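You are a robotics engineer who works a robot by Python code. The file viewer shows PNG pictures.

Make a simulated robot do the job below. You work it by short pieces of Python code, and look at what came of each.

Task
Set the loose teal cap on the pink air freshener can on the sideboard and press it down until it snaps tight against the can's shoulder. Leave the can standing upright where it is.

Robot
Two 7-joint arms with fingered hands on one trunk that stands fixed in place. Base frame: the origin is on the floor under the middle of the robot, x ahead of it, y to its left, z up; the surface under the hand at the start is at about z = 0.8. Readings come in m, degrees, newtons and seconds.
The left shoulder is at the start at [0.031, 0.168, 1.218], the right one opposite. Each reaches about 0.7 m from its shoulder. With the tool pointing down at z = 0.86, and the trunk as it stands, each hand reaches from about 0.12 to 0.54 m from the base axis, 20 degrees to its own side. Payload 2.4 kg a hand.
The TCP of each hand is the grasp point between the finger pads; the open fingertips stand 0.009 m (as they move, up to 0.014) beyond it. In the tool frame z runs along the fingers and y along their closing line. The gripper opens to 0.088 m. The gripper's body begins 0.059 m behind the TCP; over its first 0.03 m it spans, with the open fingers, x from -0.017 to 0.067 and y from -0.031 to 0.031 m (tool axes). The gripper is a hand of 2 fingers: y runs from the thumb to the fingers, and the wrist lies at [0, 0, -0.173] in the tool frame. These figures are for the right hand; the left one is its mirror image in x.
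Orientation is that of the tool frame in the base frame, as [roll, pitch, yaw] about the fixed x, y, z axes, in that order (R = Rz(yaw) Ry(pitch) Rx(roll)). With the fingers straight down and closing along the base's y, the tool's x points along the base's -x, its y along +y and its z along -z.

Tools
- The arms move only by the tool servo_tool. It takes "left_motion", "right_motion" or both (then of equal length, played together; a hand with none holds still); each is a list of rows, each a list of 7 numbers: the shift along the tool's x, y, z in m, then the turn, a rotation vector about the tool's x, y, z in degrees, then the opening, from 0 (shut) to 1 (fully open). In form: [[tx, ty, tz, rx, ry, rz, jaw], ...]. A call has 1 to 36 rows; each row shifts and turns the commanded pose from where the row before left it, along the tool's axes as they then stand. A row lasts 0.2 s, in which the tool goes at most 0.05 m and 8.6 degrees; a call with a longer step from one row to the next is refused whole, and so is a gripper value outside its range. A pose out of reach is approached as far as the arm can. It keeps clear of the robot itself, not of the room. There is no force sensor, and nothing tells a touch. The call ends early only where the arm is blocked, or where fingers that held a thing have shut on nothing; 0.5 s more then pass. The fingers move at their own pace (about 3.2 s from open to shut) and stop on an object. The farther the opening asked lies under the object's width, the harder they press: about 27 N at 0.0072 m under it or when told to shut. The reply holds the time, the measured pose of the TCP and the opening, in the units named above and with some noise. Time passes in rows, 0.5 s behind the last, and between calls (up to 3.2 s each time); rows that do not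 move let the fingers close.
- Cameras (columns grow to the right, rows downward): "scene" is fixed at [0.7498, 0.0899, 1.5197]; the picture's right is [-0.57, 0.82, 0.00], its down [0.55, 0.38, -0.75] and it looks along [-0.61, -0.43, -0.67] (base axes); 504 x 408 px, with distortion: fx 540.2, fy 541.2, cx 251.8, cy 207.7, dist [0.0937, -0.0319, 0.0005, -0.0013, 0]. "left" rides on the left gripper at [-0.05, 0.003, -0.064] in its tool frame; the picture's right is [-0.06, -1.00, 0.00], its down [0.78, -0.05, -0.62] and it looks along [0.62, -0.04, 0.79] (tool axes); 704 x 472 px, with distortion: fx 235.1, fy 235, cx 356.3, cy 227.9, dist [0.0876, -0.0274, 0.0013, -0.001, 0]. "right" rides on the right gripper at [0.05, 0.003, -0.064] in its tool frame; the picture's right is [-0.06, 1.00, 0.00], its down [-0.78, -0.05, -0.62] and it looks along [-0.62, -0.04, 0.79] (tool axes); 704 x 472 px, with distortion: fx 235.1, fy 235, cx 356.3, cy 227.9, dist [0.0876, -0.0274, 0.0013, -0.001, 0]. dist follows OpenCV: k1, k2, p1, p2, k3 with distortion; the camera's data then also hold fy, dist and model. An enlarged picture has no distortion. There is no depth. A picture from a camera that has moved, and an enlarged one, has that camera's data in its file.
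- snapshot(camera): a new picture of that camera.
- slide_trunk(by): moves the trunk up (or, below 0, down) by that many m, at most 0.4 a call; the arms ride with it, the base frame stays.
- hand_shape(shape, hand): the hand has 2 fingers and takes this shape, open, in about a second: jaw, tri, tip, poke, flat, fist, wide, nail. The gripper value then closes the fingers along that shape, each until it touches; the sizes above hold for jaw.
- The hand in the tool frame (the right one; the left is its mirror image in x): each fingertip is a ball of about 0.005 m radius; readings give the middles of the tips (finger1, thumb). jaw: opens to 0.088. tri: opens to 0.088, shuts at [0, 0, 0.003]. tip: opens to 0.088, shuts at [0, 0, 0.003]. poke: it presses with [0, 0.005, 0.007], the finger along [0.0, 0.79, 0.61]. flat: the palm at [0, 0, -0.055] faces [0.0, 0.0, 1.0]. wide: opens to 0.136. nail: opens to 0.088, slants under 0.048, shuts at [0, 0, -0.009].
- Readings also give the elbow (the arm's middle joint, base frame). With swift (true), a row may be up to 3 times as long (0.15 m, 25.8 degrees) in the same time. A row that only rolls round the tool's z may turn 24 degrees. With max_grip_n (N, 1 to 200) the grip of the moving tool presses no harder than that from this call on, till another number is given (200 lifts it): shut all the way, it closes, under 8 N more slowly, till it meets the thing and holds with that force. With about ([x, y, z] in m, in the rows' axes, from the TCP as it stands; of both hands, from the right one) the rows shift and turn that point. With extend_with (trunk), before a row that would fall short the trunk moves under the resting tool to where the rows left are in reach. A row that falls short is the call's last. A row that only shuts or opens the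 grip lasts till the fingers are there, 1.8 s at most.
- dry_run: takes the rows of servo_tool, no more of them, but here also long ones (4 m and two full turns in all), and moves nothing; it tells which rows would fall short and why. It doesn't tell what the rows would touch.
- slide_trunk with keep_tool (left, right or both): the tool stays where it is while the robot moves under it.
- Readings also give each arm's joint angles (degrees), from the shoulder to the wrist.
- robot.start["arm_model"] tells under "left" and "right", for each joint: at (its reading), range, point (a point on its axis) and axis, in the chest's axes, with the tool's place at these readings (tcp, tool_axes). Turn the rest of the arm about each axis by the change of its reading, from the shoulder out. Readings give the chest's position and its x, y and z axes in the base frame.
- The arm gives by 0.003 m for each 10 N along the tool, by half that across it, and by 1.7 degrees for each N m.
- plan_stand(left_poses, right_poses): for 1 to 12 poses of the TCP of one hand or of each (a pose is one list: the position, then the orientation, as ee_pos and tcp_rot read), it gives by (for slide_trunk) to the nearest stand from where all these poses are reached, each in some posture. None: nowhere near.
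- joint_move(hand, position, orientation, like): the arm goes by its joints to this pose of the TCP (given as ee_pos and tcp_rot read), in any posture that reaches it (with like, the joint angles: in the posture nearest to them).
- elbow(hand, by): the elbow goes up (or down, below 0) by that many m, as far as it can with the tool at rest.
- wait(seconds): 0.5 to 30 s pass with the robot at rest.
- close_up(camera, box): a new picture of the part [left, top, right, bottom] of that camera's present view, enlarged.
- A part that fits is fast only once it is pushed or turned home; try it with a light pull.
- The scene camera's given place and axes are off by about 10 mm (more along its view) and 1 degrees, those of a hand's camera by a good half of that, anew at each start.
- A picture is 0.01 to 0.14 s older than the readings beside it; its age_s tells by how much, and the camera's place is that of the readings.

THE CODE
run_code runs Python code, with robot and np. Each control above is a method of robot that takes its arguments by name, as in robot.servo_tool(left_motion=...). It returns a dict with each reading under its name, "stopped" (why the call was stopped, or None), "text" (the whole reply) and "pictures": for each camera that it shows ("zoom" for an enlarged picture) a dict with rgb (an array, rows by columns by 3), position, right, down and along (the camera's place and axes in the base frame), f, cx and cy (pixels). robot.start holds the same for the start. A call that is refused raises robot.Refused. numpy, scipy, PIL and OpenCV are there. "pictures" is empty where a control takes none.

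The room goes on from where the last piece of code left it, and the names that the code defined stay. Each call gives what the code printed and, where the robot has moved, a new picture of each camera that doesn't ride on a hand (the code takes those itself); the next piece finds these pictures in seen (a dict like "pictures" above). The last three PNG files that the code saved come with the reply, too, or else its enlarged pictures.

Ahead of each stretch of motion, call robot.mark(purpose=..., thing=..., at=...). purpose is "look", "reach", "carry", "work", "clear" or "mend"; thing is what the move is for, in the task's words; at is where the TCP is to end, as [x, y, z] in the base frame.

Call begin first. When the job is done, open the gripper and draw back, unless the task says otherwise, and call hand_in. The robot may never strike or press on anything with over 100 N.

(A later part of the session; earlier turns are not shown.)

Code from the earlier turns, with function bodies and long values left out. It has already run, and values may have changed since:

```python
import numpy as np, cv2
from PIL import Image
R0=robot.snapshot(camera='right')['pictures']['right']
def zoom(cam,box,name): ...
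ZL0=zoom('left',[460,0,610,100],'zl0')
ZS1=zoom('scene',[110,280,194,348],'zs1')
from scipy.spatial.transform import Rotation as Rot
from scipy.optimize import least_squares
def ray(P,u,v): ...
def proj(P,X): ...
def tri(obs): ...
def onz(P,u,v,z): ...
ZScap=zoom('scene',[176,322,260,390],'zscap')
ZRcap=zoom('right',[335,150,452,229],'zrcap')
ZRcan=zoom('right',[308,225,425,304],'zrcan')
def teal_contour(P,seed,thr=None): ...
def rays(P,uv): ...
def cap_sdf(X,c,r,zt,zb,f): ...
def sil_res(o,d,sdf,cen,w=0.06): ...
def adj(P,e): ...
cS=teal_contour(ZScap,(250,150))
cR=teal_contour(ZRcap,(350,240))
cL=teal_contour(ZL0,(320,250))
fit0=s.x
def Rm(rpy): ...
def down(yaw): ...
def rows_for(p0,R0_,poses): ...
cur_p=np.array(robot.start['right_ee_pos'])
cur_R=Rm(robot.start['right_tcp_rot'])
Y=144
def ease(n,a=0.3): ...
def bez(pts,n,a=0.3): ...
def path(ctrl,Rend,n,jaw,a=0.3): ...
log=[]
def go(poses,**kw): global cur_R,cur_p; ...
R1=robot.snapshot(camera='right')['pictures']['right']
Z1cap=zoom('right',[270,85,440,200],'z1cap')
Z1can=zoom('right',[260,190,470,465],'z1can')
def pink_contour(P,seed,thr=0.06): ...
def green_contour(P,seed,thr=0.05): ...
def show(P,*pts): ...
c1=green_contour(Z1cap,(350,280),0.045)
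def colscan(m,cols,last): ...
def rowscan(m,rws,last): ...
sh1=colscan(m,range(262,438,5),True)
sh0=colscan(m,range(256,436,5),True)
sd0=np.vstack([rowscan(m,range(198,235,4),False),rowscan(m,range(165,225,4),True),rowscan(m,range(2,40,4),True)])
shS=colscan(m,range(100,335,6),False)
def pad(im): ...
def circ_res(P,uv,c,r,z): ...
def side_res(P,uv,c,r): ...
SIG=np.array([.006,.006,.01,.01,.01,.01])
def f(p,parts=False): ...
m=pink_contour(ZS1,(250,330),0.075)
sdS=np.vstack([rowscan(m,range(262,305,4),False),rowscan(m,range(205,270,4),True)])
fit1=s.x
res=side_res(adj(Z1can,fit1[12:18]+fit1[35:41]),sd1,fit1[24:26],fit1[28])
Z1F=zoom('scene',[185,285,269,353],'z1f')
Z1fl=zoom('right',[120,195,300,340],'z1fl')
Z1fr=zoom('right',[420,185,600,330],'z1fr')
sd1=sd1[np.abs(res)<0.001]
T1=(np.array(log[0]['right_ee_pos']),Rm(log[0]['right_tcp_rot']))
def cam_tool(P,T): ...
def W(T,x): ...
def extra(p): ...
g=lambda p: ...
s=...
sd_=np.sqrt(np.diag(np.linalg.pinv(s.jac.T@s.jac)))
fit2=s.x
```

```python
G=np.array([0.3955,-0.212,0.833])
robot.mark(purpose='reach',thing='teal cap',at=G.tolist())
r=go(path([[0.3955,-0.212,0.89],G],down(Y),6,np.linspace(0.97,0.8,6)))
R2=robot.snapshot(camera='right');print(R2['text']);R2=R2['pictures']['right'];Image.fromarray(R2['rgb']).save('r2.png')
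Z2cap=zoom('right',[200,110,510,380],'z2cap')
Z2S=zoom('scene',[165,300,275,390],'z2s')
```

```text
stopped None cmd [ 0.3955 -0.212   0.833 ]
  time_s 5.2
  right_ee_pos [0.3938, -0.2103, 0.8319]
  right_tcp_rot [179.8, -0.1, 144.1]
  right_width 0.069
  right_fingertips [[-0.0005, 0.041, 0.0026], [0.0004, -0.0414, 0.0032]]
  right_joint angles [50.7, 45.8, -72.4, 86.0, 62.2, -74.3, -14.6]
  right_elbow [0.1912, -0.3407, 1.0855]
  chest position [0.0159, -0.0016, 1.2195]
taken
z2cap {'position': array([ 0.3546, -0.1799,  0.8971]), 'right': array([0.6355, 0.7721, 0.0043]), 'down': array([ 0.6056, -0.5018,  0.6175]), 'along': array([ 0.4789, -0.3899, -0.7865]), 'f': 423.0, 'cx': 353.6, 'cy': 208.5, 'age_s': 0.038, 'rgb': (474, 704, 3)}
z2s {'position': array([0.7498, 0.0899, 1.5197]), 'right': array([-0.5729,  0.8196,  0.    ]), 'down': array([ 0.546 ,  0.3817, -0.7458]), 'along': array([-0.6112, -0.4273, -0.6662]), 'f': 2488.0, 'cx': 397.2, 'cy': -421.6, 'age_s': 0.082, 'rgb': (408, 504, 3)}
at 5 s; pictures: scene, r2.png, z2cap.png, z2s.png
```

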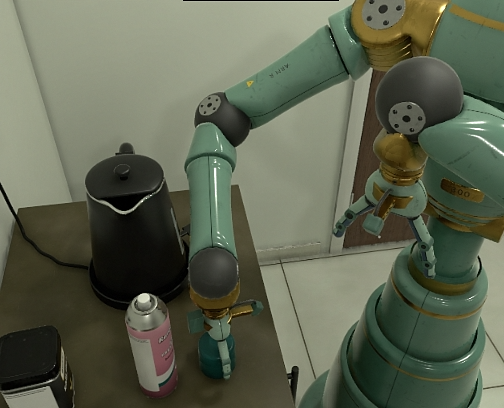

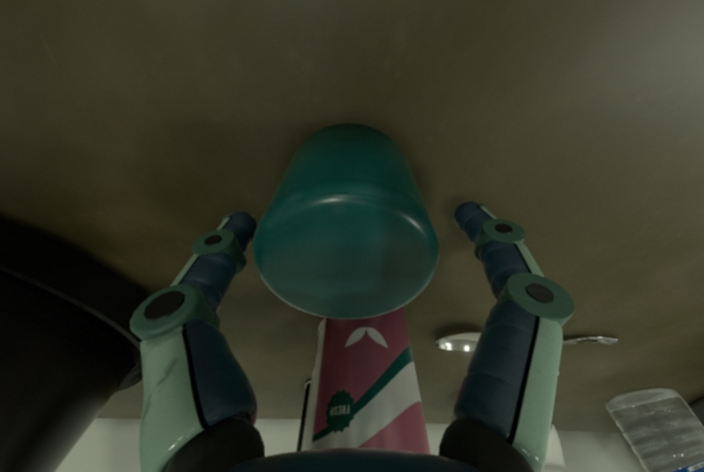

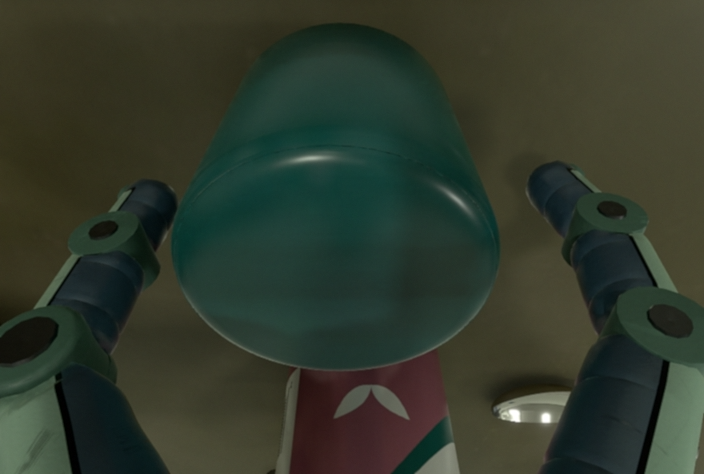

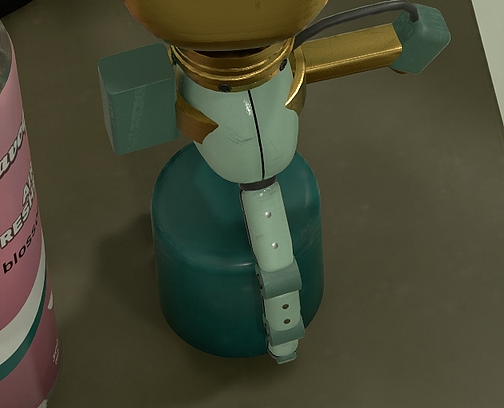

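```python
CT=dict(position=np.array([0.05,0.003,-0.064]),right=np.array([-0.0621,0.9981,-0.0009]),down=np.array([-0.784,-0.0494,-0.6188]),along=np.array([-0.6177,-0.0378,0.7855]))
def toolcam(P,e=None):
    Q=dict(P);Q.update(CT);return adj(Q,fit2[12:18] if e is None else e)
c2=green_contour(Z2cap,(340,100),0.05)
c2=c2[~((c2[:,0]<185)&(c2[:,1]<235))]
Image.fromarray(show(Z2cap,c2[::3])).save('c.png')
def fit_cap_tool(P,c,tilt=False,e=None,cap=None):
    cap=fit2[:6] if cap is None else cap
    o,d=rays(toolcam(P,e),c);H=cap[3]-cap[4]
    def h(q):
        Rr=Rot.from_rotvec([q[3],q[4],0]).as_matrix()
        def sdf(X):
            Xl=(X-[q[0],q[1],0])@Rr;Xl=Xl*[1,1,-1]
            return cap_sdf(Xl,np.zeros(2),cap[2],q[2],q[2]-H,cap[5])
        return np.r_[sil_res(o,d,sdf,[0,0,0])/0.0003,q[3:]/(0.2 if tilt else 0.001)]
    s=least_squares(h,[0,0,0.02,0,0],x_scale=0.001,loss='soft_l1')
    return s.x[:3],np.degrees(s.x[3:]),np.sqrt(np.mean(s.fun**2))
print(fit_cap_tool(Z2cap,c2[::8]));print(fit_cap_tool(Z2cap,c2[::8],True))
T2=(np.array(r['right_ee_pos']),Rm(r['right_tcp_rot']))
print(T2[1].inv().apply(np.r_[fit2[:2],fit2[3]]-T2[0]))
print(proj(adj(Z2S,fit2[6:12]),W(T2,[0,0.046,0.004])))
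```

```text
(array([ 0.006 , -0.0061,  0.0454]), array([-0.045 ,  0.0251]), np.float64(21.51588286354501))
(array([ 0.0064, -0.0055,  0.0464]), array([-2.1546,  3.315 ]), np.float64(21.72572903610516))
[-0.002  -0.0011 -0.0219]
[[289.7468 368.4346]]
at 5 s; pictures: c.png
```

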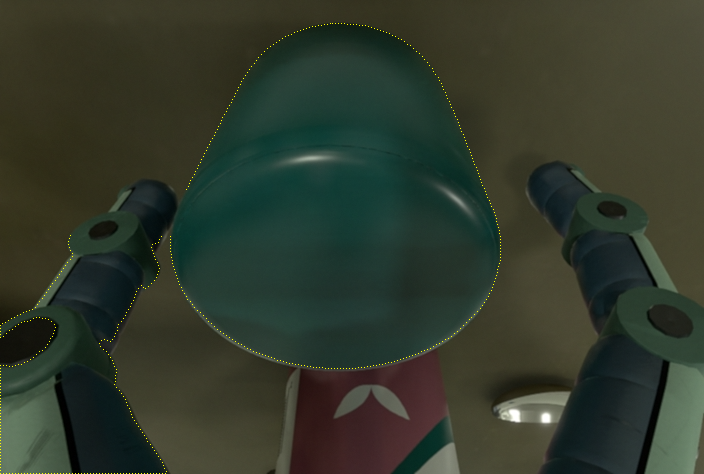

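```python
c2=c2[(c2[:,0]>169)&(c2[:,1]<380)]
print(fit_cap_tool(Z2cap,c2[::8]));print(fit_cap_tool(Z2cap,c2[::8],True))
```

```text
(array([-0.0002, -0.0037,  0.0202]), array([ 0.031 , -0.0224]), np.float64(0.49036206124314136))
(array([-0.    , -0.0037,  0.0202]), array([ 0.3014, -0.4884]), np.float64(0.42723416357813276))
at 5 s; pictures: none, as the robot has not moved
```

```python
G=cur_p+cur_R.apply([-0.0005,-0.0018,0])
r=go([(G,cur_R,0.0),(G,cur_R,0.0),(G,cur_R,0.0),(G,cur_R,0.0)])
Z3cap=zoom('right',[200,110,510,380],'z3cap')
Z3S=zoom('scene',[165,300,275,390],'z3s')
```

```text
stopped None cmd [ 0.3948 -0.2138  0.833 ]
  time_s 6.5
  right_ee_pos [0.3937, -0.2129, 0.8316]
  right_tcp_rot [179.8, -0.1, 144.1]
  right_width 0.0492
  right_fingertips [[0.0001, 0.0285, 0.0031], [-0.0009, -0.0332, 0.0032]]
  right_joint angles [50.6, 45.9, -72.4, 85.8, 62.3, -74.3, -14.9]
  right_elbow [0.1914, -0.3442, 1.0865]
  chest position [0.0159, -0.0016, 1.2195]
z3cap {'position': array([ 0.3561, -0.181 ,  0.8972]), 'right': array([0.6353, 0.7723, 0.0042]), 'down': array([ 0.6058, -0.5018,  0.6174]), 'along': array([ 0.479 , -0.3897, -0.7867]), 'f': 423.0, 'cx': 353.6, 'cy': 208.5, 'age_s': 0.026, 'rgb': (474, 704, 3)}
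z3s {'position': array([0.7498, 0.0899, 1.5197]), 'right': array([-0.5729,  0.8196,  0.    ]), 'down': array([ 0.546 ,  0.3817, -0.7458]), 'along': array([-0.6112, -0.4273, -0.6662]), 'f': 2488.0, 'cx': 397.2, 'cy': -421.6, 'age_s': 0.069, 'rgb': (408, 504, 3)}
at 6 s; pictures: scene, z3cap.png, z3s.png
```

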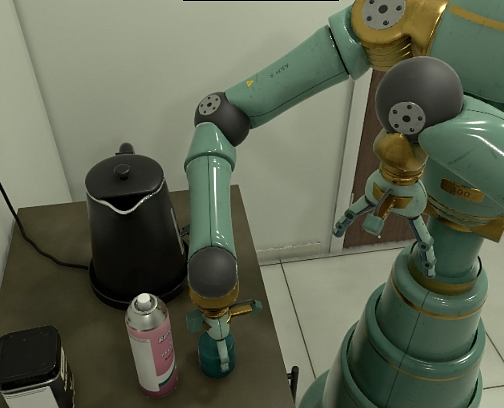

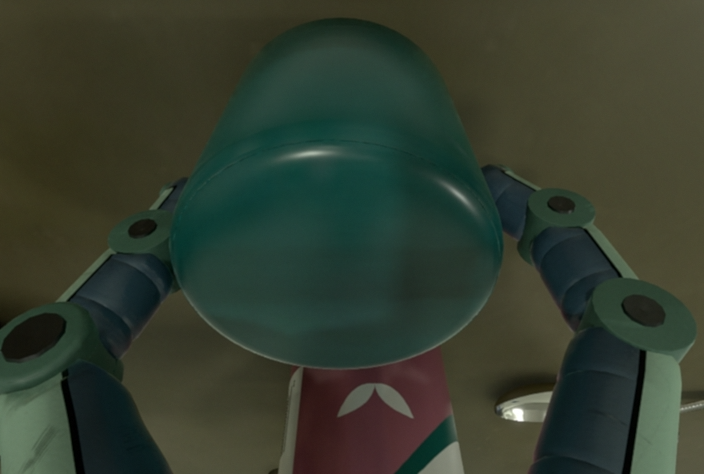

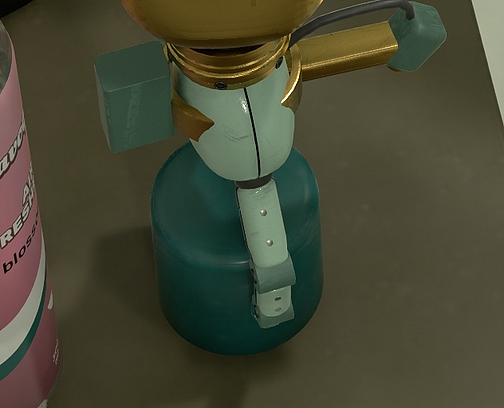

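```python
Hh=np.array([0.4693,-0.2668,1.036])
ps=path([[0.394,-0.213,0.98],[0.380,-0.203,1.07],[0.462,-0.2615,1.105],Hh],down(Y),13,0)
# clearance of cap to can along the way
can=fit2[24:26]
prev=cur_p;mn=1
for q,_,_ in ps:
    for t in np.linspace(0,1,6):
        x=prev+(q-prev)*t;dh=np.linalg.norm(x[:2]-can);zb=x[2]-0.032
        mn=min(mn,min(np.hypot(max(dh-0.0272-rr,0),max(zb-zz,0)) for rr,zz in((0.0275,0.968),(0.016,0.986),(0.008,0.996)))) if dh>0.006 else mn
    prev=q
print(mn,np.array([p[0] for p in ps]))
assert mn>0.008
robot.mark(purpose='carry',thing='teal cap',at=[0.4693,-0.2668,1.0])
r=go(ps)
R4=robot.snapshot(camera='right')['pictures']['right']
Z4cap=zoom('right',[200,80,510,350],'z4cap')
Z4can=zoom('right',[280,60,420,155],'z4can')
Z4S=zoom('scene',[85,230,205,345],'z4s')
```

```text
0.026419627783174304 [[ 0.3948 -0.2137  0.8391]
 [ 0.3946 -0.2136  0.8565]
 [ 0.3942 -0.2133  0.8823]
 [ 0.3939 -0.213   0.9124]
 [ 0.3942 -0.2132  0.9431]
 [ 0.3958 -0.2143  0.9737]
 [ 0.3998 -0.2172  1.004 ]
 [ 0.4078 -0.2229  1.033 ]
 [ 0.4224 -0.2333  1.0577]
 [ 0.4445 -0.2491  1.0689]
 [ 0.4626 -0.262   1.0575]
 [ 0.4684 -0.2662  1.042 ]
 [ 0.4693 -0.2668  1.036 ]]
stopped None cmd [ 0.4693 -0.2668  1.036 ]
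  time_s 10.1
  right_ee_pos [0.4681, -0.2657, 1.0356]
  right_tcp_rot [179.9, 0.1, 144.1]
  right_width 0.047
  right_fingertips [[0.0002, 0.0289, 0.0027], [0.0006, -0.0309, 0.0023]]
  right_joint angles [74.6, 46.3, -61.4, 76.5, 73.9, -101.4, -28.6]
  right_elbow [0.2285, -0.3484, 1.1673]
  chest position [0.0163, -0.0017, 1.2195]
z4cap {'position': array([ 0.4293, -0.2331,  1.0995]), 'right': array([0.6362, 0.7715, 0.0005]), 'down': array([ 0.6052, -0.4995,  0.6199]), 'along': array([ 0.4784, -0.3942, -0.7847]), 'f': 422.6, 'cx': 353.6, 'cy': 258.9, 'age_s': 0.026, 'rgb': (474, 704, 3)}
z4can {'position': array([ 0.4293, -0.2331,  1.0995]), 'right': array([0.6362, 0.7715, 0.0005]), 'down': array([ 0.6052, -0.4995,  0.6199]), 'along': array([ 0.4784, -0.3942, -0.7847]), 'f': 1199.6, 'cx': 382.7, 'cy': 835.0, 'age_s': 0.026, 'rgb': (474, 704, 3)}
z4s {'position': array([0.7498, 0.0899, 1.5197]), 'right': array([-0.5729,  0.8196,  0.    ]), 'down': array([ 0.546 ,  0.3817, -0.7458]), 'along': array([-0.6112, -0.4273, -0.6662]), 'f': 1933.7, 'cx': 630.6, 'cy': -79.1, 'age_s': 0.103, 'rgb': (408, 504, 3)}
at 10 s; pictures: scene, z4cap.png, z4can.png, z4s.png
```

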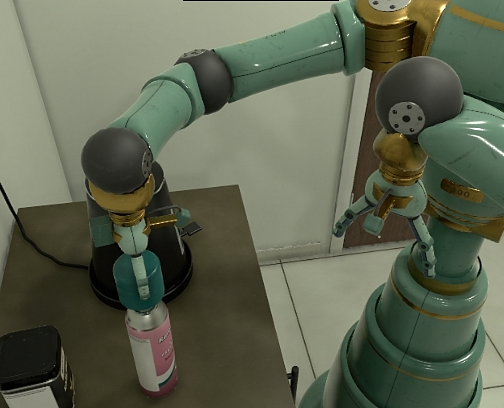

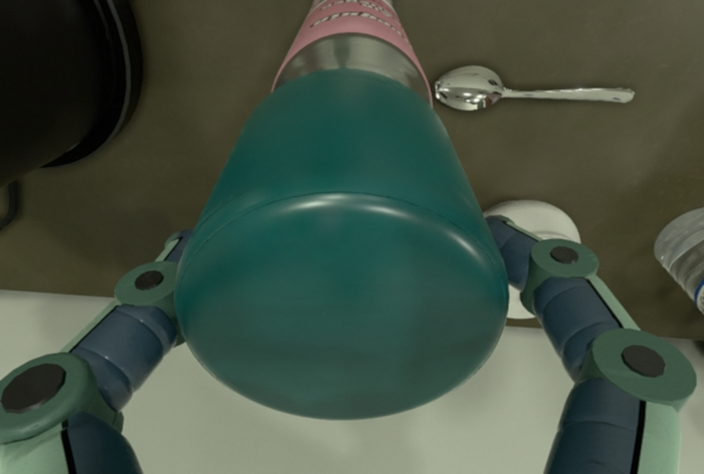

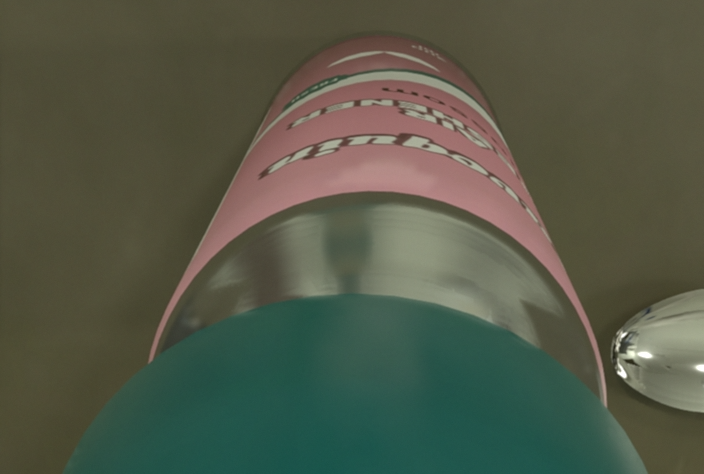

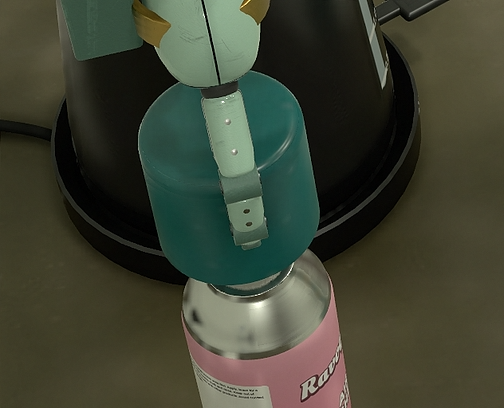

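```python
Z4S2=zoom('scene',[92,245,192,335],'z4s2')
def refine_edges(P,pts,nrm,score,w=6):
    im=cv2.GaussianBlur(P['rgb'].astype(np.float32),(0,0),0.7);S=score(im).astype(np.float32)
    t=np.arange(-w,w+.01,0.25);out=[]
    for p,n in zip(pts,nrm):
        xy=(p+t[:,None]*n).astype(np.float32)
        v=cv2.remap(S,xy[None,:,0],xy[None,:,1],cv2.INTER_LINEAR)[0]
        gq=np.linalg.norm(np.gradient(v.reshape(len(t),-1),axis=0),axis=1);k=np.argmax(gq)
        sel=(np.abs(t-t[k])<1.6);out.append(p+n*np.sum(t[sel]*gq[sel]**2)/np.sum(gq[sel]**2))
    return np.array(out)
def ref_contour(P,c,w=3):
    tg=np.roll(c,-5,0)-np.roll(c,5,0);n=np.stack([tg[:,1],-tg[:,0]],1);n/=np.linalg.norm(n,axis=1,keepdims=True)+1e-9
    return refine_edges(P,c,n,lambda im:im,w)
c4=ref_contour(Z4cap,green_contour(Z4cap,(340,140),0.06))
k=((c4[:,1]<205)&(c4[:,0]>190)&(c4[:,0]<490))|((c4[:,1]>350)&(c4[:,0]>190)&(c4[:,0]<495))
c4=c4[k]
c4b=ref_contour(Z4can,green_contour(Z4can,(350,400),0.06));c4b=c4b[c4b[:,1]<465]
c4S=ref_contour(Z4S2,green_contour(Z4S2,(190,170),0.09))
m=pink_contour(Z4can,(370,175))
sh4=colscan(m,range(165,595,6),True)
sd4=np.vstack([rowscan(m,range(275,345,4),False),rowscan(m,range(255,330,4),True)])
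Image.fromarray(np.vstack([np.hstack([show(Z4cap,c4[::3]),show(Z4can,c4b[::3],sh4,sd4)]),np.hstack([pad(show(Z4S2,c4S[::3])),pad(Z4S2['rgb'])])])).save('c.png')
```

```text
z4s2 {'position': array([0.7498, 0.0899, 1.5197]), 'right': array([-0.5729,  0.8196,  0.    ]), 'down': array([ 0.546 ,  0.3817, -0.7458]), 'along': array([-0.6112, -0.4273, -0.6662]), 'f': 2469.9, 'cx': 749.5, 'cy': -168.8, 'age_s': 0.103, 'rgb': (408, 504, 3)}
at 10 s; pictures: z4s2.png, c.png
```

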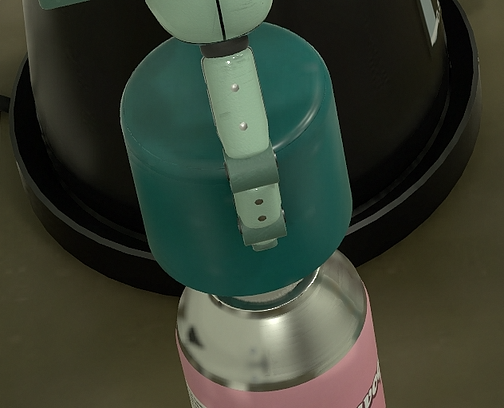

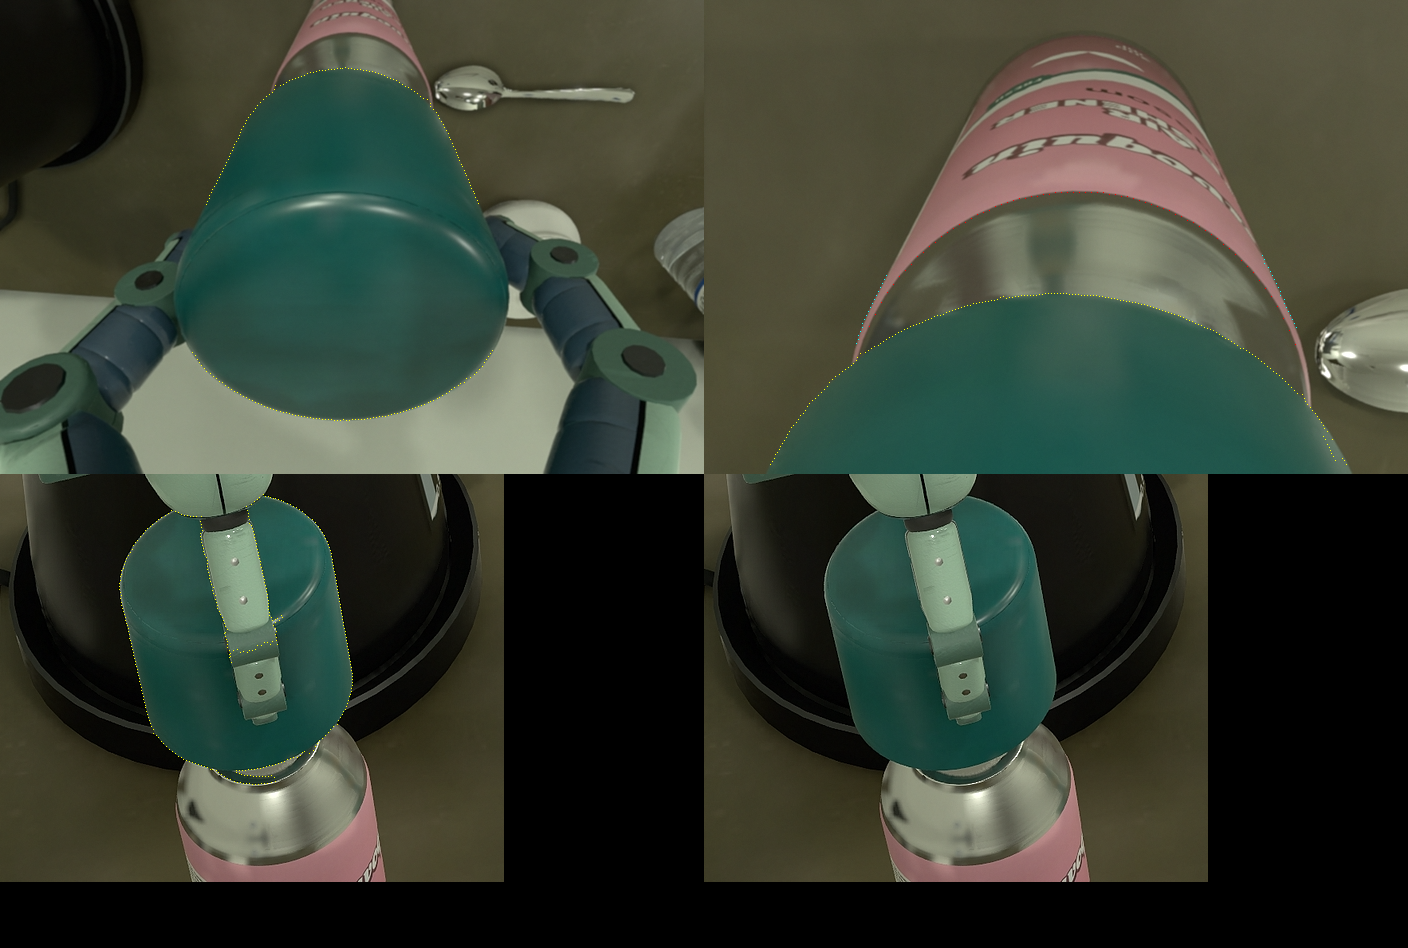

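```python
k=(c4S[:,0]<165)|(c4S[:,0]>325)|((c4S[:,0]>280)&(c4S[:,1]<70))|((c4S[:,0]<205)&(c4S[:,1]>250))
c4Sf=c4S[k]
c4bf=c4b[c4b[:,0]<600]
c2r=ref_contour(Z2cap,c2);c2r=c2r[c2r[:,0]>190]
cSr=ref_contour(ZScap,cS);cRr=ref_contour(ZRcap,cR,5);cLr=ref_contour(ZL0,cL)
JIT=np.array([.0006,.0006,.0006,.002,.002,.002])
def held_sdf(q,cap):
    Rr=Rot.from_rotvec([q[3],q[4],0]).as_matrix();H=cap[3]-cap[4]
    return lambda X:cap_sdf((X-q[:3])@Rr,np.zeros(2),cap[2],H,0,cap[5])
def F(p,parts=False):
    cap=p[:6];eS=p[6:12];eR=p[12:18];eL=p[18:24];can=p[24:26];zn,zs,rc=p[26:29];j0=p[29:35];j1=p[35:41]
    a=p[41:44];b=p[44:47];n=p[47:50];j2=p[50:56];j4=p[56:62];q=p[62:67]
    out={}
    for nm,P,c,e in(('S',ZScap,cSr,eS),('R0',ZRcap,cRr,eR+j0),('L',ZL0,cLr,eL),('R1',Z1cap,c1,eR+j1),('R2',Z2cap,c2r,eR+j2)):
        o,d=rays(adj(P,e),c[::20])
        out['cap'+nm]=sil_res(o,d,lambda X:cap_sdf(X,cap[:2],*cap[2:]),[cap[0],cap[1],0.82])/0.0004
    for nm,P,sh,sd,e in(('S',ZS1,shS,sdS,eS),('R0',ZRcan,sh0,sd0,eR+j0),('R1',Z1can,sh1,sd1,eR+j1),('R4',Z4can,sh4,sd4,eR+j4)):
        Q=adj(P,e)
        out['sh'+nm]=circ_res(Q,sh[::2],can,rc+p[67],zs)/0.0004;out['sd'+nm]=side_res(Q,sd[::2],can,rc)/0.0004
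    for nm,P,c,e in(('S',Z4S2,c4Sf,eS),('a',Z4cap,c4,eR+j4),('b',Z4can,c4bf[::2],eR+j4)):
        o,d=rays(adj(P,e),c[::14])
        out['held'+nm]=sil_res(o,d,held_sdf(q,cap),q[:3]+[0,0,.025])/0.0004
    X=np.r_[can,zn]
    out['n']=np.r_[(proj(adj(ZS1,eS),X)[0]-[200,107])/2,(proj(adj(ZRcan,eR+j0),X)[0]-[347,346])/2]
    L=toolcam(Z1fl,eR);Rr=toolcam(Z1fr,eR);M=np.array([1,-1,1])
    out['f']=np.concatenate([(proj(L,a*M)[0]-[300,147])/5,(proj(Rr,a)[0]-[370,139])/5,(proj(L,b*M)[0]-[261,323])/5,(proj(Rr,b)[0]-[410,332])/5,
     np.array([a[0]-0.007,b[0]-0.008])/0.002,(proj(L,[0,-0.0495,0.0035])[0]-[372,108])/10,(proj(Rr,[0,0.049,0.0035])[0]-[305,98])/10,
     (proj(adj(Z1F,eS),W(T1,n))[0]-[274,349])/2,(n-[0,0.0545,0.002])/[0.0007,0.0012,0.002]])
    out['pr']=np.concatenate([eS/SIG,eR/SIG/.55,eL/SIG/.55,j0/JIT,j1/JIT,j2/JIT,j4/JIT,[(p[5]-.003)/.001,p[67]/0.0003]])
    return out if parts else np.concatenate(list(out.values()))
s=least_squares(F,np.r_[fit2,np.zeros(12),0.468,-0.266,1.005,0,0,0],x_scale=0.001,loss='soft_l1',f_scale=1.5,max_nfev=25)
p=fit3=s.x;Cv=np.linalg.pinv(s.jac.T@s.jac)
print('cap',p[:6]);print(p[6:24].reshape(3,6));print('can',p[24:29],p[67]);print('held',p[62:65],np.degrees(p[65:67]))
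print('offset can-held',p[24:26]-p[62:64],[np.sqrt(Cv[24+i,24+i]+Cv[62+i,62+i]-2*Cv[24+i,62+i]) for i in(0,1)],'dz',p[64]-p[27])
print({k:round(float(np.sqrt(np.mean(o**2))),2) for k,o in F(p,True).items()})
```

```text
cap [ 0.3948 -0.2121  0.0275  0.8534  0.8015  0.0049]
[[ 0.0028 -0.0051 -0.0108  0.0086  0.0064  0.0046]
 [ 0.0009 -0.0003 -0.0027 -0.0053  0.0002 -0.0106]
 [ 0.0023  0.0013  0.0038 -0.0052  0.001   0.0018]]
can [ 0.4676 -0.2656  0.9952  0.962   0.0273] -0.0007712568276767241
held [ 0.4671 -0.2667  1.0042] [-0.5477  0.734 ]
offset can-held [0.0005 0.0011] [np.float64(0.00017476092088985478), np.float64(0.00020193055829545385)] dz 0.04217255147716681
{'capS': 0.74, 'capR0': 0.95, 'capL': 0.53, 'capR1': 0.22, 'capR2': 0.32, 'shS': 0.35, 'sdS': 0.72, 'shR0': 0.33, 'sdR0': 0.8, 'shR1': 0.36, 'sdR1': 1.05, 'shR4': 0.2, 'sdR4': 0.3, 'heldS': 0.57, 'helda': 0.27, 'heldb': 0.18, 'n': 0.61, 'f': 0.39, 'pr': 1.1}
at 10 s; pictures: none, as the robot has not moved
```

```python
dR=Rot.from_rotvec(np.radians([0.3,-0.4,0]))
off=np.array([0,0,0.031])
tgt=cur_p+np.array([0.0005,0.0011,0])+dR.apply(off)-off
A=tgt.copy();A[2]=1.001
robot.mark(purpose='carry',thing='teal cap',at=A.tolist())
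r=go(path([[A[0],A[1],1.028],[A[0],A[1],1.02],A],dR*cur_R,6,0))
Z5cap=zoom('right',[200,80,510,350],'z5cap')
Z5can=zoom('right',[275,75,425,175],'z5can')
Z5S=zoom('scene',[95,265,195,350],'z5s')
```

```text
stopped None cmd [ 0.4696 -0.2659  1.001 ]
  time_s 11.7
  right_ee_pos [0.4682, -0.2666, 1.0011]
  right_tcp_rot [179.5, 0.2, 144.1]
  right_width 0.047
  right_fingertips [[0.0002, 0.0289, 0.0027], [0.0006, -0.0309, 0.0023]]
  right_joint angles [72.2, 46.6, -64.7, 75.8, 73.9, -95.4, -28.8]
  right_elbow [0.2261, -0.3504, 1.1598]
  chest position [0.0158, -0.0011, 1.2181]
z5cap {'position': array([ 0.4296, -0.234 ,  1.0649]), 'right': array([0.6351, 0.7724, 0.0087]), 'down': array([ 0.602, -0.502,  0.621]), 'along': array([ 0.484 , -0.3891, -0.7838]), 'f': 422.6, 'cx': 353.6, 'cy': 258.9, 'age_s': 0.052, 'rgb': (474, 704, 3)}
z5can {'position': array([ 0.4296, -0.234 ,  1.0649]), 'right': array([0.6351, 0.7724, 0.0087]), 'down': array([ 0.602, -0.502,  0.621]), 'along': array([ 0.484 , -0.3891, -0.7838]), 'f': 1117.0, 'cx': 380.6, 'cy': 714.2, 'age_s': 0.052, 'rgb': (474, 704, 3)}
z5s {'position': array([0.7498, 0.0899, 1.5197]), 'right': array([-0.5729,  0.8196,  0.    ]), 'down': array([ 0.546 ,  0.3817, -0.7458]), 'along': array([-0.6112, -0.4273, -0.6662]), 'f': 2617.4, 'cx': 764.5, 'cy': -274.5, 'age_s': 0.095, 'rgb': (408, 504, 3)}
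at 12 s; pictures: scene, z5cap.png, z5can.png, z5s.png
```

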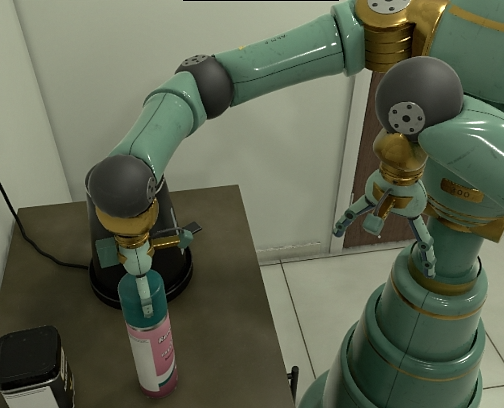

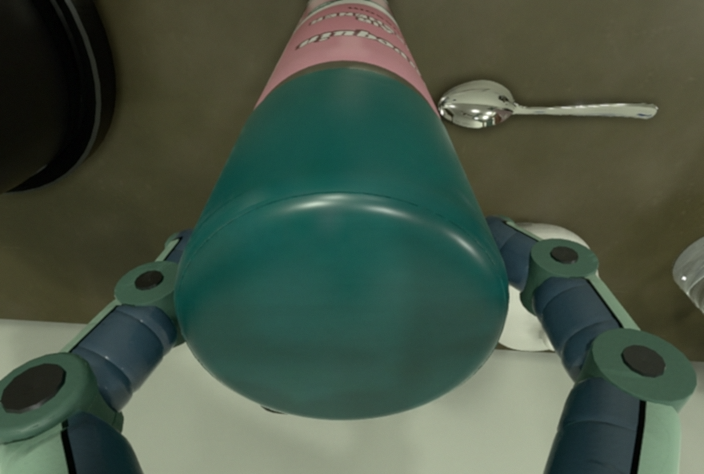

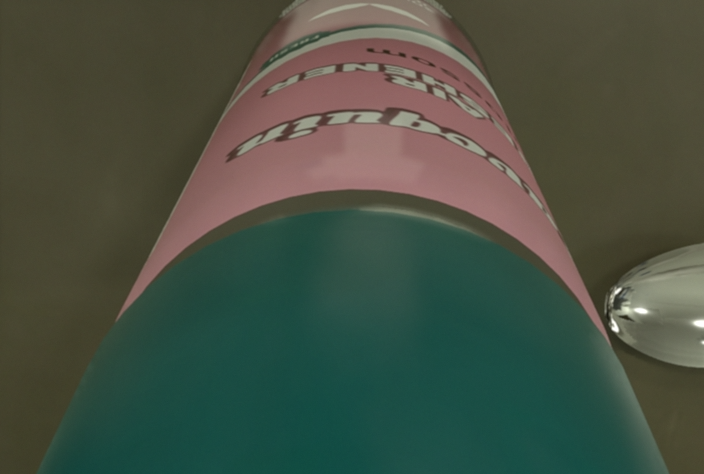

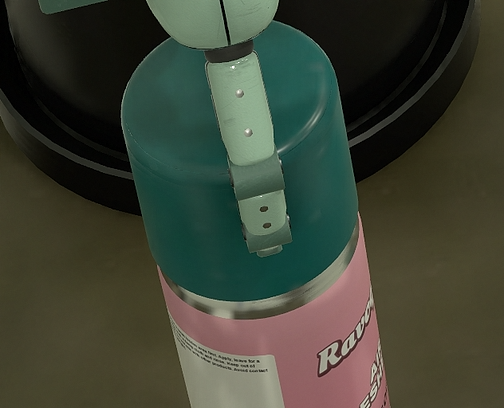

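```python
B=cur_p.copy();B[2]=0.985
robot.mark(purpose='work',thing='teal cap',at=B.tolist())
r=go(path([B],cur_R,7,0))
Z6cap=zoom('right',[200,80,510,350],'z6cap')
Z6can=zoom('right',[275,75,425,175],'z6can')
Z6S=zoom('scene',[95,265,195,350],'z6s')
```

```text
stopped None cmd [ 0.4696 -0.2659  0.985 ]
  time_s 13.5
  right_ee_pos [0.4688, -0.2644, 0.9923]
  right_tcp_rot [179.3, 0.4, 144.1]
  right_width 0.046
  right_fingertips [[0.0006, 0.0282, 0.002], [-0.0001, -0.0316, 0.0021]]
  right_joint angles [71.1, 46.1, -64.8, 74.7, 73.2, -94.0, -29.5]
  right_elbow [0.229, -0.3448, 1.1518]
  chest position [0.0143, -0.0007, 1.2177]
z6cap {'position': array([ 0.4293, -0.2322,  1.0574]), 'right': array([0.6352, 0.7723, 0.0107]), 'down': array([ 0.6   , -0.5021,  0.6229]), 'along': array([ 0.4863, -0.3892, -0.7823]), 'f': 422.6, 'cx': 353.6, 'cy': 258.9, 'age_s': 0.043, 'rgb': (474, 704, 3)}
z6can {'position': array([ 0.4293, -0.2322,  1.0574]), 'right': array([0.6352, 0.7723, 0.0107]), 'down': array([ 0.6   , -0.5021,  0.6229]), 'along': array([ 0.4863, -0.3892, -0.7823]), 'f': 1117.0, 'cx': 380.6, 'cy': 714.2, 'age_s': 0.043, 'rgb': (474, 704, 3)}
z6s {'position': array([0.7498, 0.0899, 1.5197]), 'right': array([-0.5729,  0.8196,  0.    ]), 'down': array([ 0.546 ,  0.3817, -0.7458]), 'along': array([-0.6112, -0.4273, -0.6662]), 'f': 2617.4, 'cx': 764.5, 'cy': -274.5, 'age_s': 0.087, 'rgb': (408, 504, 3)}
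at 14 s; pictures: scene, z6cap.png, z6can.png, z6s.png
```

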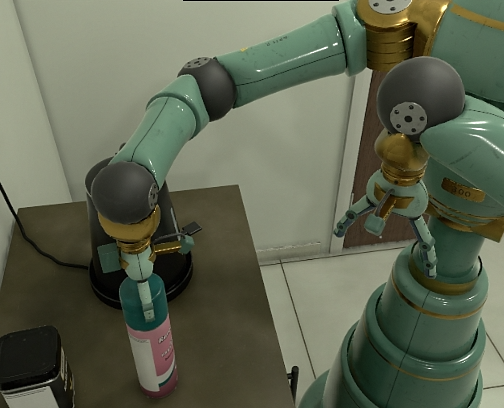

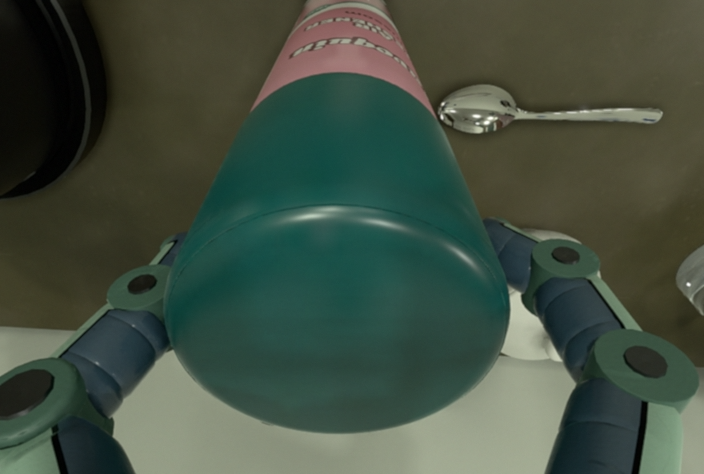

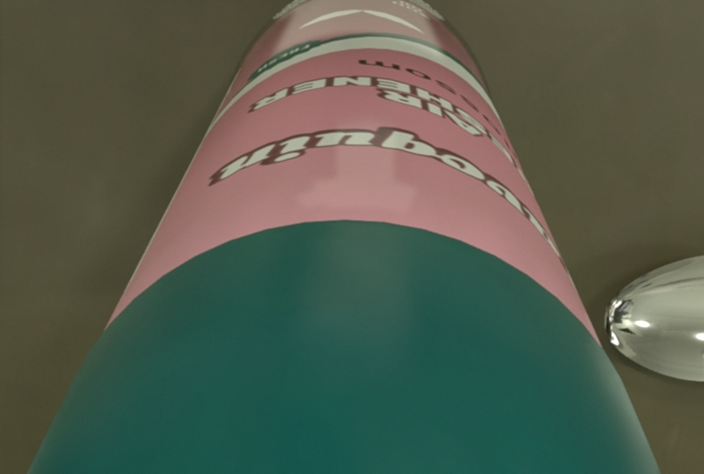

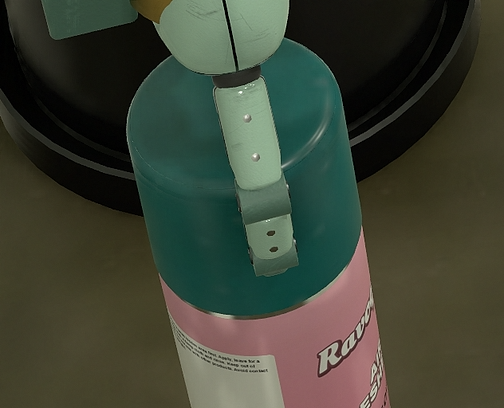

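```python
Z6S2=zoom('scene',[110,280,194,348],'z6s2')
a=cv2.resize(Z6S2['rgb'][190:340,80:360],None,fx=3,fy=3,interpolation=cv2.INTER_CUBIC)
b=cv2.resize(ZS1['rgb'][190:340,80:360],None,fx=3,fy=3,interpolation=cv2.INTER_CUBIC)
c=cv2.resize(Z1can['rgb'][340:465,210:490],None,fx=3,fy=3,interpolation=cv2.INTER_CUBIC)
Image.fromarray(np.vstack([a,b,c])).save('c.png')
```

```text
z6s2 {'position': array([0.7498, 0.0899, 1.5197]), 'right': array([-0.5729,  0.8196,  0.    ]), 'down': array([ 0.546 ,  0.3817, -0.7458]), 'along': array([-0.6112, -0.4273, -0.6662]), 'f': 3271.1, 'cx': 850.7, 'cy': -433.4, 'age_s': 0.087, 'rgb': (408, 504, 3)}
at 14 s; pictures: z6s2.png, c.png
```

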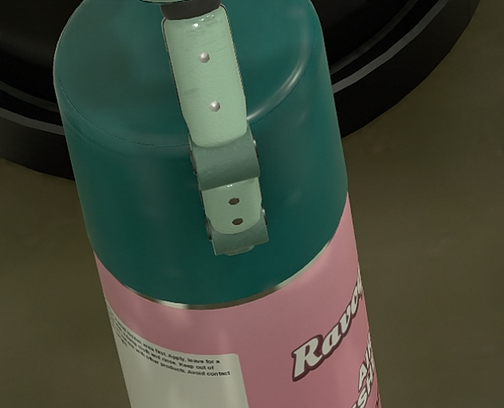

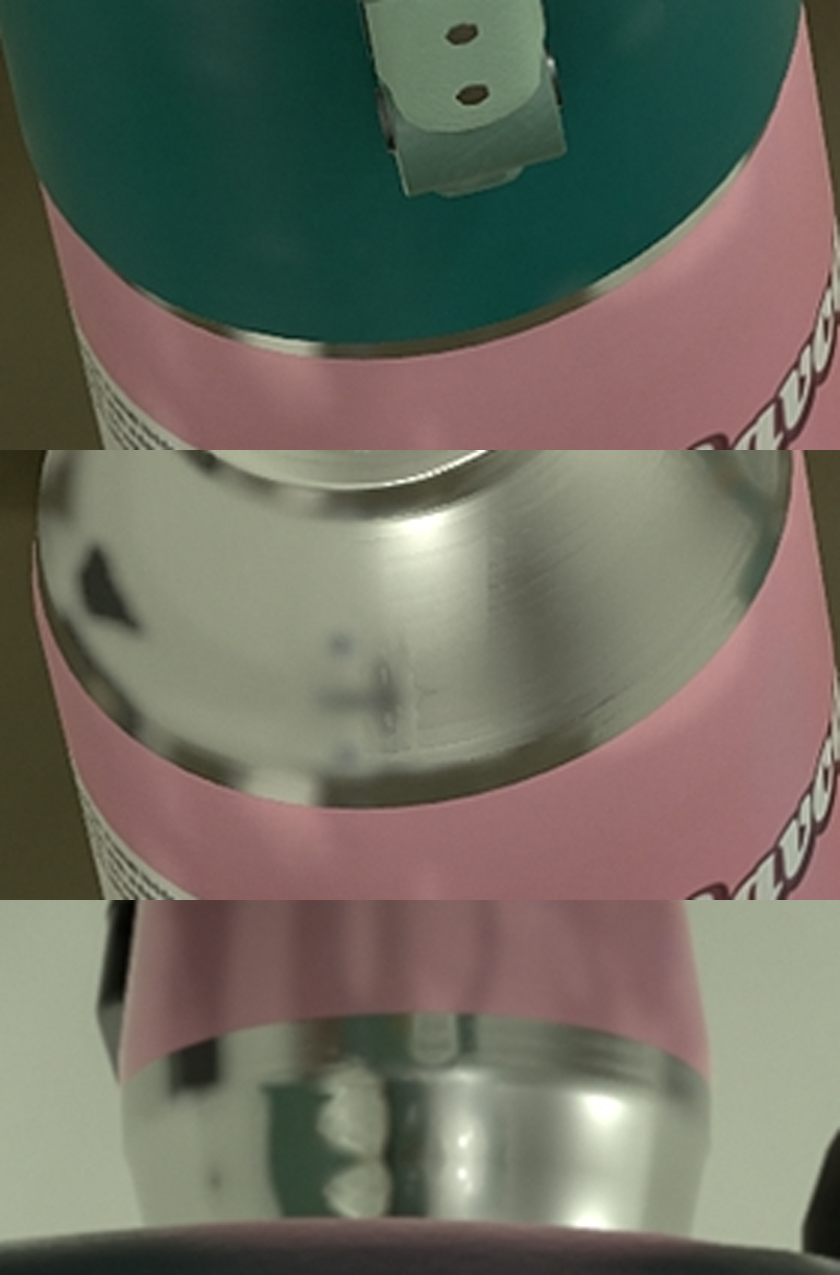

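```python
B=cur_p.copy();B[2]=0.978
robot.mark(purpose='work',thing='teal cap',at=B.tolist())
r=go(path([B],cur_R,4,0))
def seam(tag):
    A=zoom('right',[200,80,510,350],tag+'cap');S=zoom('scene',[110,280,194,348],tag+'s2')
    a=cv2.resize(S['rgb'][190:340,80:360],None,fx=3,fy=3,interpolation=cv2.INTER_CUBIC)
    Image.fromarray(a).save('c.png');return A,S
Z7cap,Z7S=seam('z7')
```

```text
stopped None cmd [ 0.4696 -0.2659  0.978 ]
  time_s 14.6
  right_ee_pos [0.4694, -0.2639, 0.9889]
  right_tcp_rot [179.2, 0.4, 144.1]
  right_width 0.0448
  right_fingertips [[0.0001, 0.0279, 0.0013], [-0.0006, -0.0322, 0.0013]]
  right_joint angles [70.7, 45.8, -64.8, 74.3, 72.9, -93.4, -29.6]
  right_elbow [0.2282, -0.3436, 1.1535]
  chest position [0.0139, -0.0004, 1.2177]
z7cap {'position': array([ 0.4308, -0.2319,  1.0535]), 'right': array([0.6355, 0.772 , 0.0136]), 'down': array([ 0.5976, -0.5029,  0.6243]), 'along': array([ 0.4889, -0.3887, -0.7811]), 'f': 422.6, 'cx': 353.6, 'cy': 258.9, 'age_s': 0.055, 'rgb': (474, 704, 3)}
z7s2 {'position': array([0.7498, 0.0899, 1.5197]), 'right': array([-0.5729,  0.8196,  0.    ]), 'down': array([ 0.546 ,  0.3817, -0.7458]), 'along': array([-0.6112, -0.4273, -0.6662]), 'f': 3271.1, 'cx': 850.7, 'cy': -433.4, 'age_s': 0.065, 'rgb': (408, 504, 3)}
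at 15 s; pictures: scene, z7cap.png, z7s2.png, c.png
```

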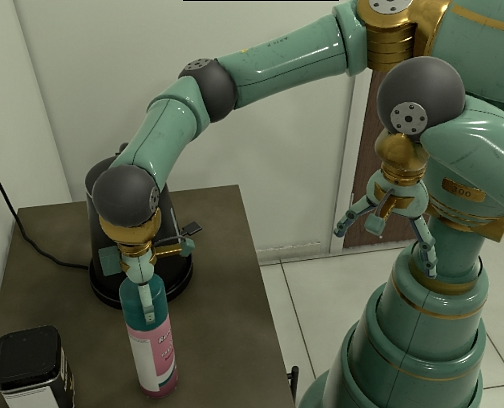

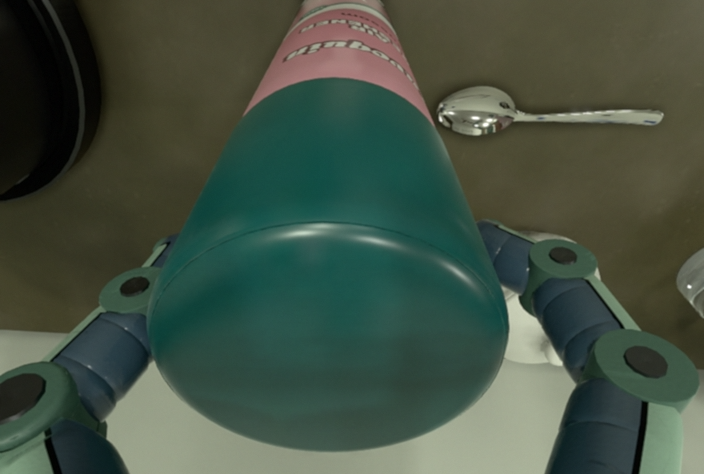

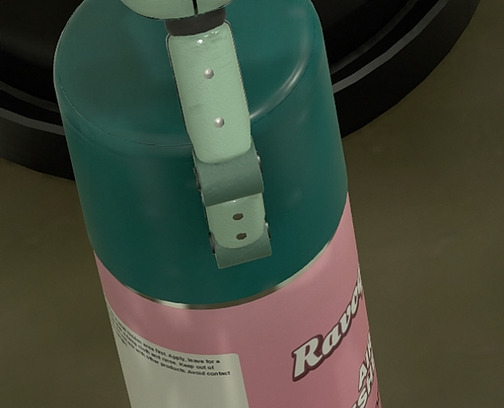

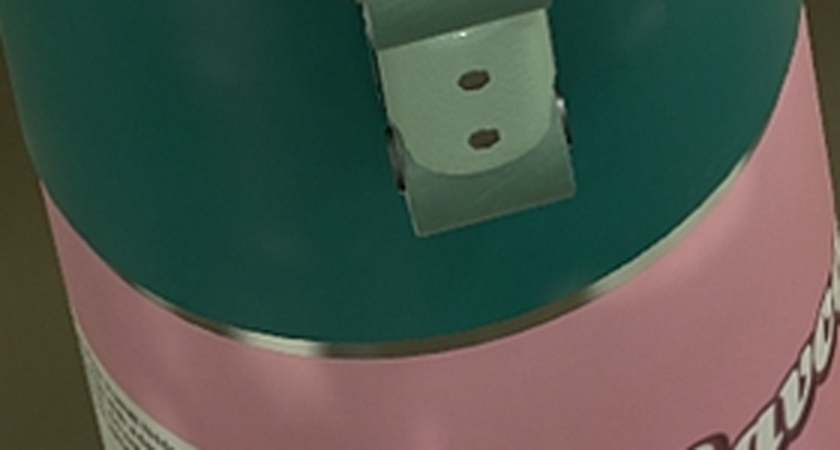

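```python
p=fit3;eS=p[6:12]
for nm,P,seed in(('z5',Z5S,(190,200)),('z6',Z6S2,(150,200)),('z7',Z7S,(150,200))):
    c=ref_contour(P,green_contour(P,seed,0.09),2)
    Q=adj(P,eS);o,d=rays(Q,c)
    q0=np.r_[p[24:26],0.9655 if nm!='z5' else 0.97,0,0]
    r0=sil_res(o,d,held_sdf(q0,p[:6]),q0[:3]+[0,0,.025]);k=(np.abs(r0)<0.0015)&(c[:,1]>4)
    d=d[k][::4]
    s=least_squares(lambda q:np.r_[sil_res(o,d,held_sdf(q,p[:6]),q0[:3]+[0,0,.025])/0.0003,(q[:2]-p[24:26])/0.0002],q0,x_scale=0.001,loss='soft_l1')
    print(nm,'xy off',s.x[:2]-p[24:26],'gap',s.x[2]-p[27],'tilt',np.degrees(s.x[3:]))
for r_ in log[-4:]: print(r_['chest position'],r_['chest axes'],r_['left_ee_pos'])
```

```text
z5 xy off [ 0.0001 -0.0004] gap 0.009548959571497595 tilt [-1.7772  1.025 ]
z6 xy off [-0. -0.] gap 0.002937028041054779 tilt [-0.7188 -0.0009]
z7 xy off [-0.0001  0.    ] gap 0.0031802676510236383 tilt [-1.2621  0.471 ]
[0.0163, -0.0017, 1.2195] [[0.9988, 0.0001, -0.0493], [0.0, 1.0, 0.0011], [0.0493, -0.0011, 0.9988]] [0.3577, -0.0146, 1.1366]
[0.0158, -0.0011, 1.2181] [[0.9988, 0.0001, -0.0494], [0.0, 1.0, 0.0011], [0.0494, -0.0011, 0.9988]] [0.3576, -0.0146, 1.1366]
[0.0143, -0.0007, 1.2177] [[0.9989, 0.0, -0.0476], [0.0, 1.0, 0.0001], [0.0476, -0.0001, 0.9989]] [0.3572, -0.0149, 1.1355]
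[0.0139, -0.0004, 1.2177] [[0.9989, 0.0, -0.0472], [0.0, 1.0, -0.0002], [0.0472, 0.0002, 0.9989]] [0.3573, -0.015, 1.1359]
at 15 s; pictures: none, as the robot has not moved
```

```python
U=np.array([0.4688,-0.2667,1.039])
robot.mark(purpose='reach',thing='top of the teal cap',at=[0.4688,-0.2667,1.02])
x,y=cur_p[:2]
ps=[(np.array([x,y,0.984]),cur_R,0),(np.array([x,y,0.988]),cur_R,0),(np.array([x,y,0.988]),cur_R,0.75)]
sv=cur_p.copy();cur_p=ps[-1][0];ps+=path([U],down(Y),4,0.75);cur_p=sv
r=go(ps)
Z8S=zoom('scene',[95,255,195,345],'z8s')
assert r['stopped'] is None and r['right_ee_pos'][2]>1.036 and r['right_width']>0.06
r=robot.hand_shape(shape='fist',hand='right');print(r['text'])
Z9S=zoom('scene',[95,255,195,345],'z9s')
R9=robot.snapshot(camera='right')['pictures']['right'];Image.fromarray(R9['rgb']).save('r9.png')
```

```text
stopped None cmd [ 0.4688 -0.2667  1.039 ]
  time_s 17.1
  right_ee_pos [0.4689, -0.2634, 1.0407]
  right_tcp_rot [180.0, 0.0, 144.0]
  right_width 0.0662
  right_fingertips [[-0.0003, 0.0382, 0.0025], [0.0001, -0.0387, 0.003]]
  right_joint angles [76.2, 46.3, -62.7, 76.4, 75.1, -101.6, -28.2]
  right_elbow [0.2325, -0.3448, 1.1723]
  chest position [0.017, -0.0005, 1.2184]
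z8s {'position': array([0.7498, 0.0899, 1.5197]), 'right': array([-0.5729,  0.8196,  0.    ]), 'down': array([ 0.546 ,  0.3817, -0.7458]), 'along': array([-0.6112, -0.4273, -0.6662]), 'f': 2469.9, 'cx': 735.8, 'cy': -213.7, 'age_s': 0.07, 'rgb': (408, 504, 3)}
time_s: 18.7
left_ee_pos: [0.3581, -0.0149, 1.1362]
left_tcp_rot: [179.9, -0.2, -180.0]
left_width: 0.0878
left_shape: jaw
left_fingertips: [[-0.0001, 0.0489, 0.0037], [-0.0004, -0.0501, 0.0029]]
left_joint angles: [87.5, 13.6, -64.1, 98.5, -91.6, 115.1, -6.5]
left_elbow: [0.2987, 0.2073, 1.2072]
right_ee_pos: [0.469, -0.2634, 1.0404]
right_tcp_rot: [180.0, -0.1, 144.0]
right_width: 0.0
right_shape: fist
right_fingertips: [[0.0003, -0.0105, -0.0016], [0.0003, -0.0144, 0.0038]]
right_joint angles: [76.2, 46.3, -62.7, 76.4, 75.1, -101.6, -28.2]
right_elbow: [0.2325, -0.3448, 1.1723]
trunk travel left (down, up): [-0.448, 0.402]
chest position: [0.017, -0.0005, 1.2184]
chest axes: [[0.9988, 0.0001, -0.0495], [0.0, 1.0, 0.0011], [0.0495, -0.0011, 0.9988]]
z9s {'position': array([0.7498, 0.0899, 1.5197]), 'right': array([-0.5729,  0.8196,  0.    ]), 'down': array([ 0.546 ,  0.3817, -0.7458]), 'along': array([-0.6112, -0.4273, -0.6662]), 'f': 2469.9, 'cx': 735.8, 'cy': -213.7, 'age_s': 0.063, 'rgb': (408, 504, 3)}
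at 19 s; pictures: scene, z8s.png, z9s.png, r9.png
```

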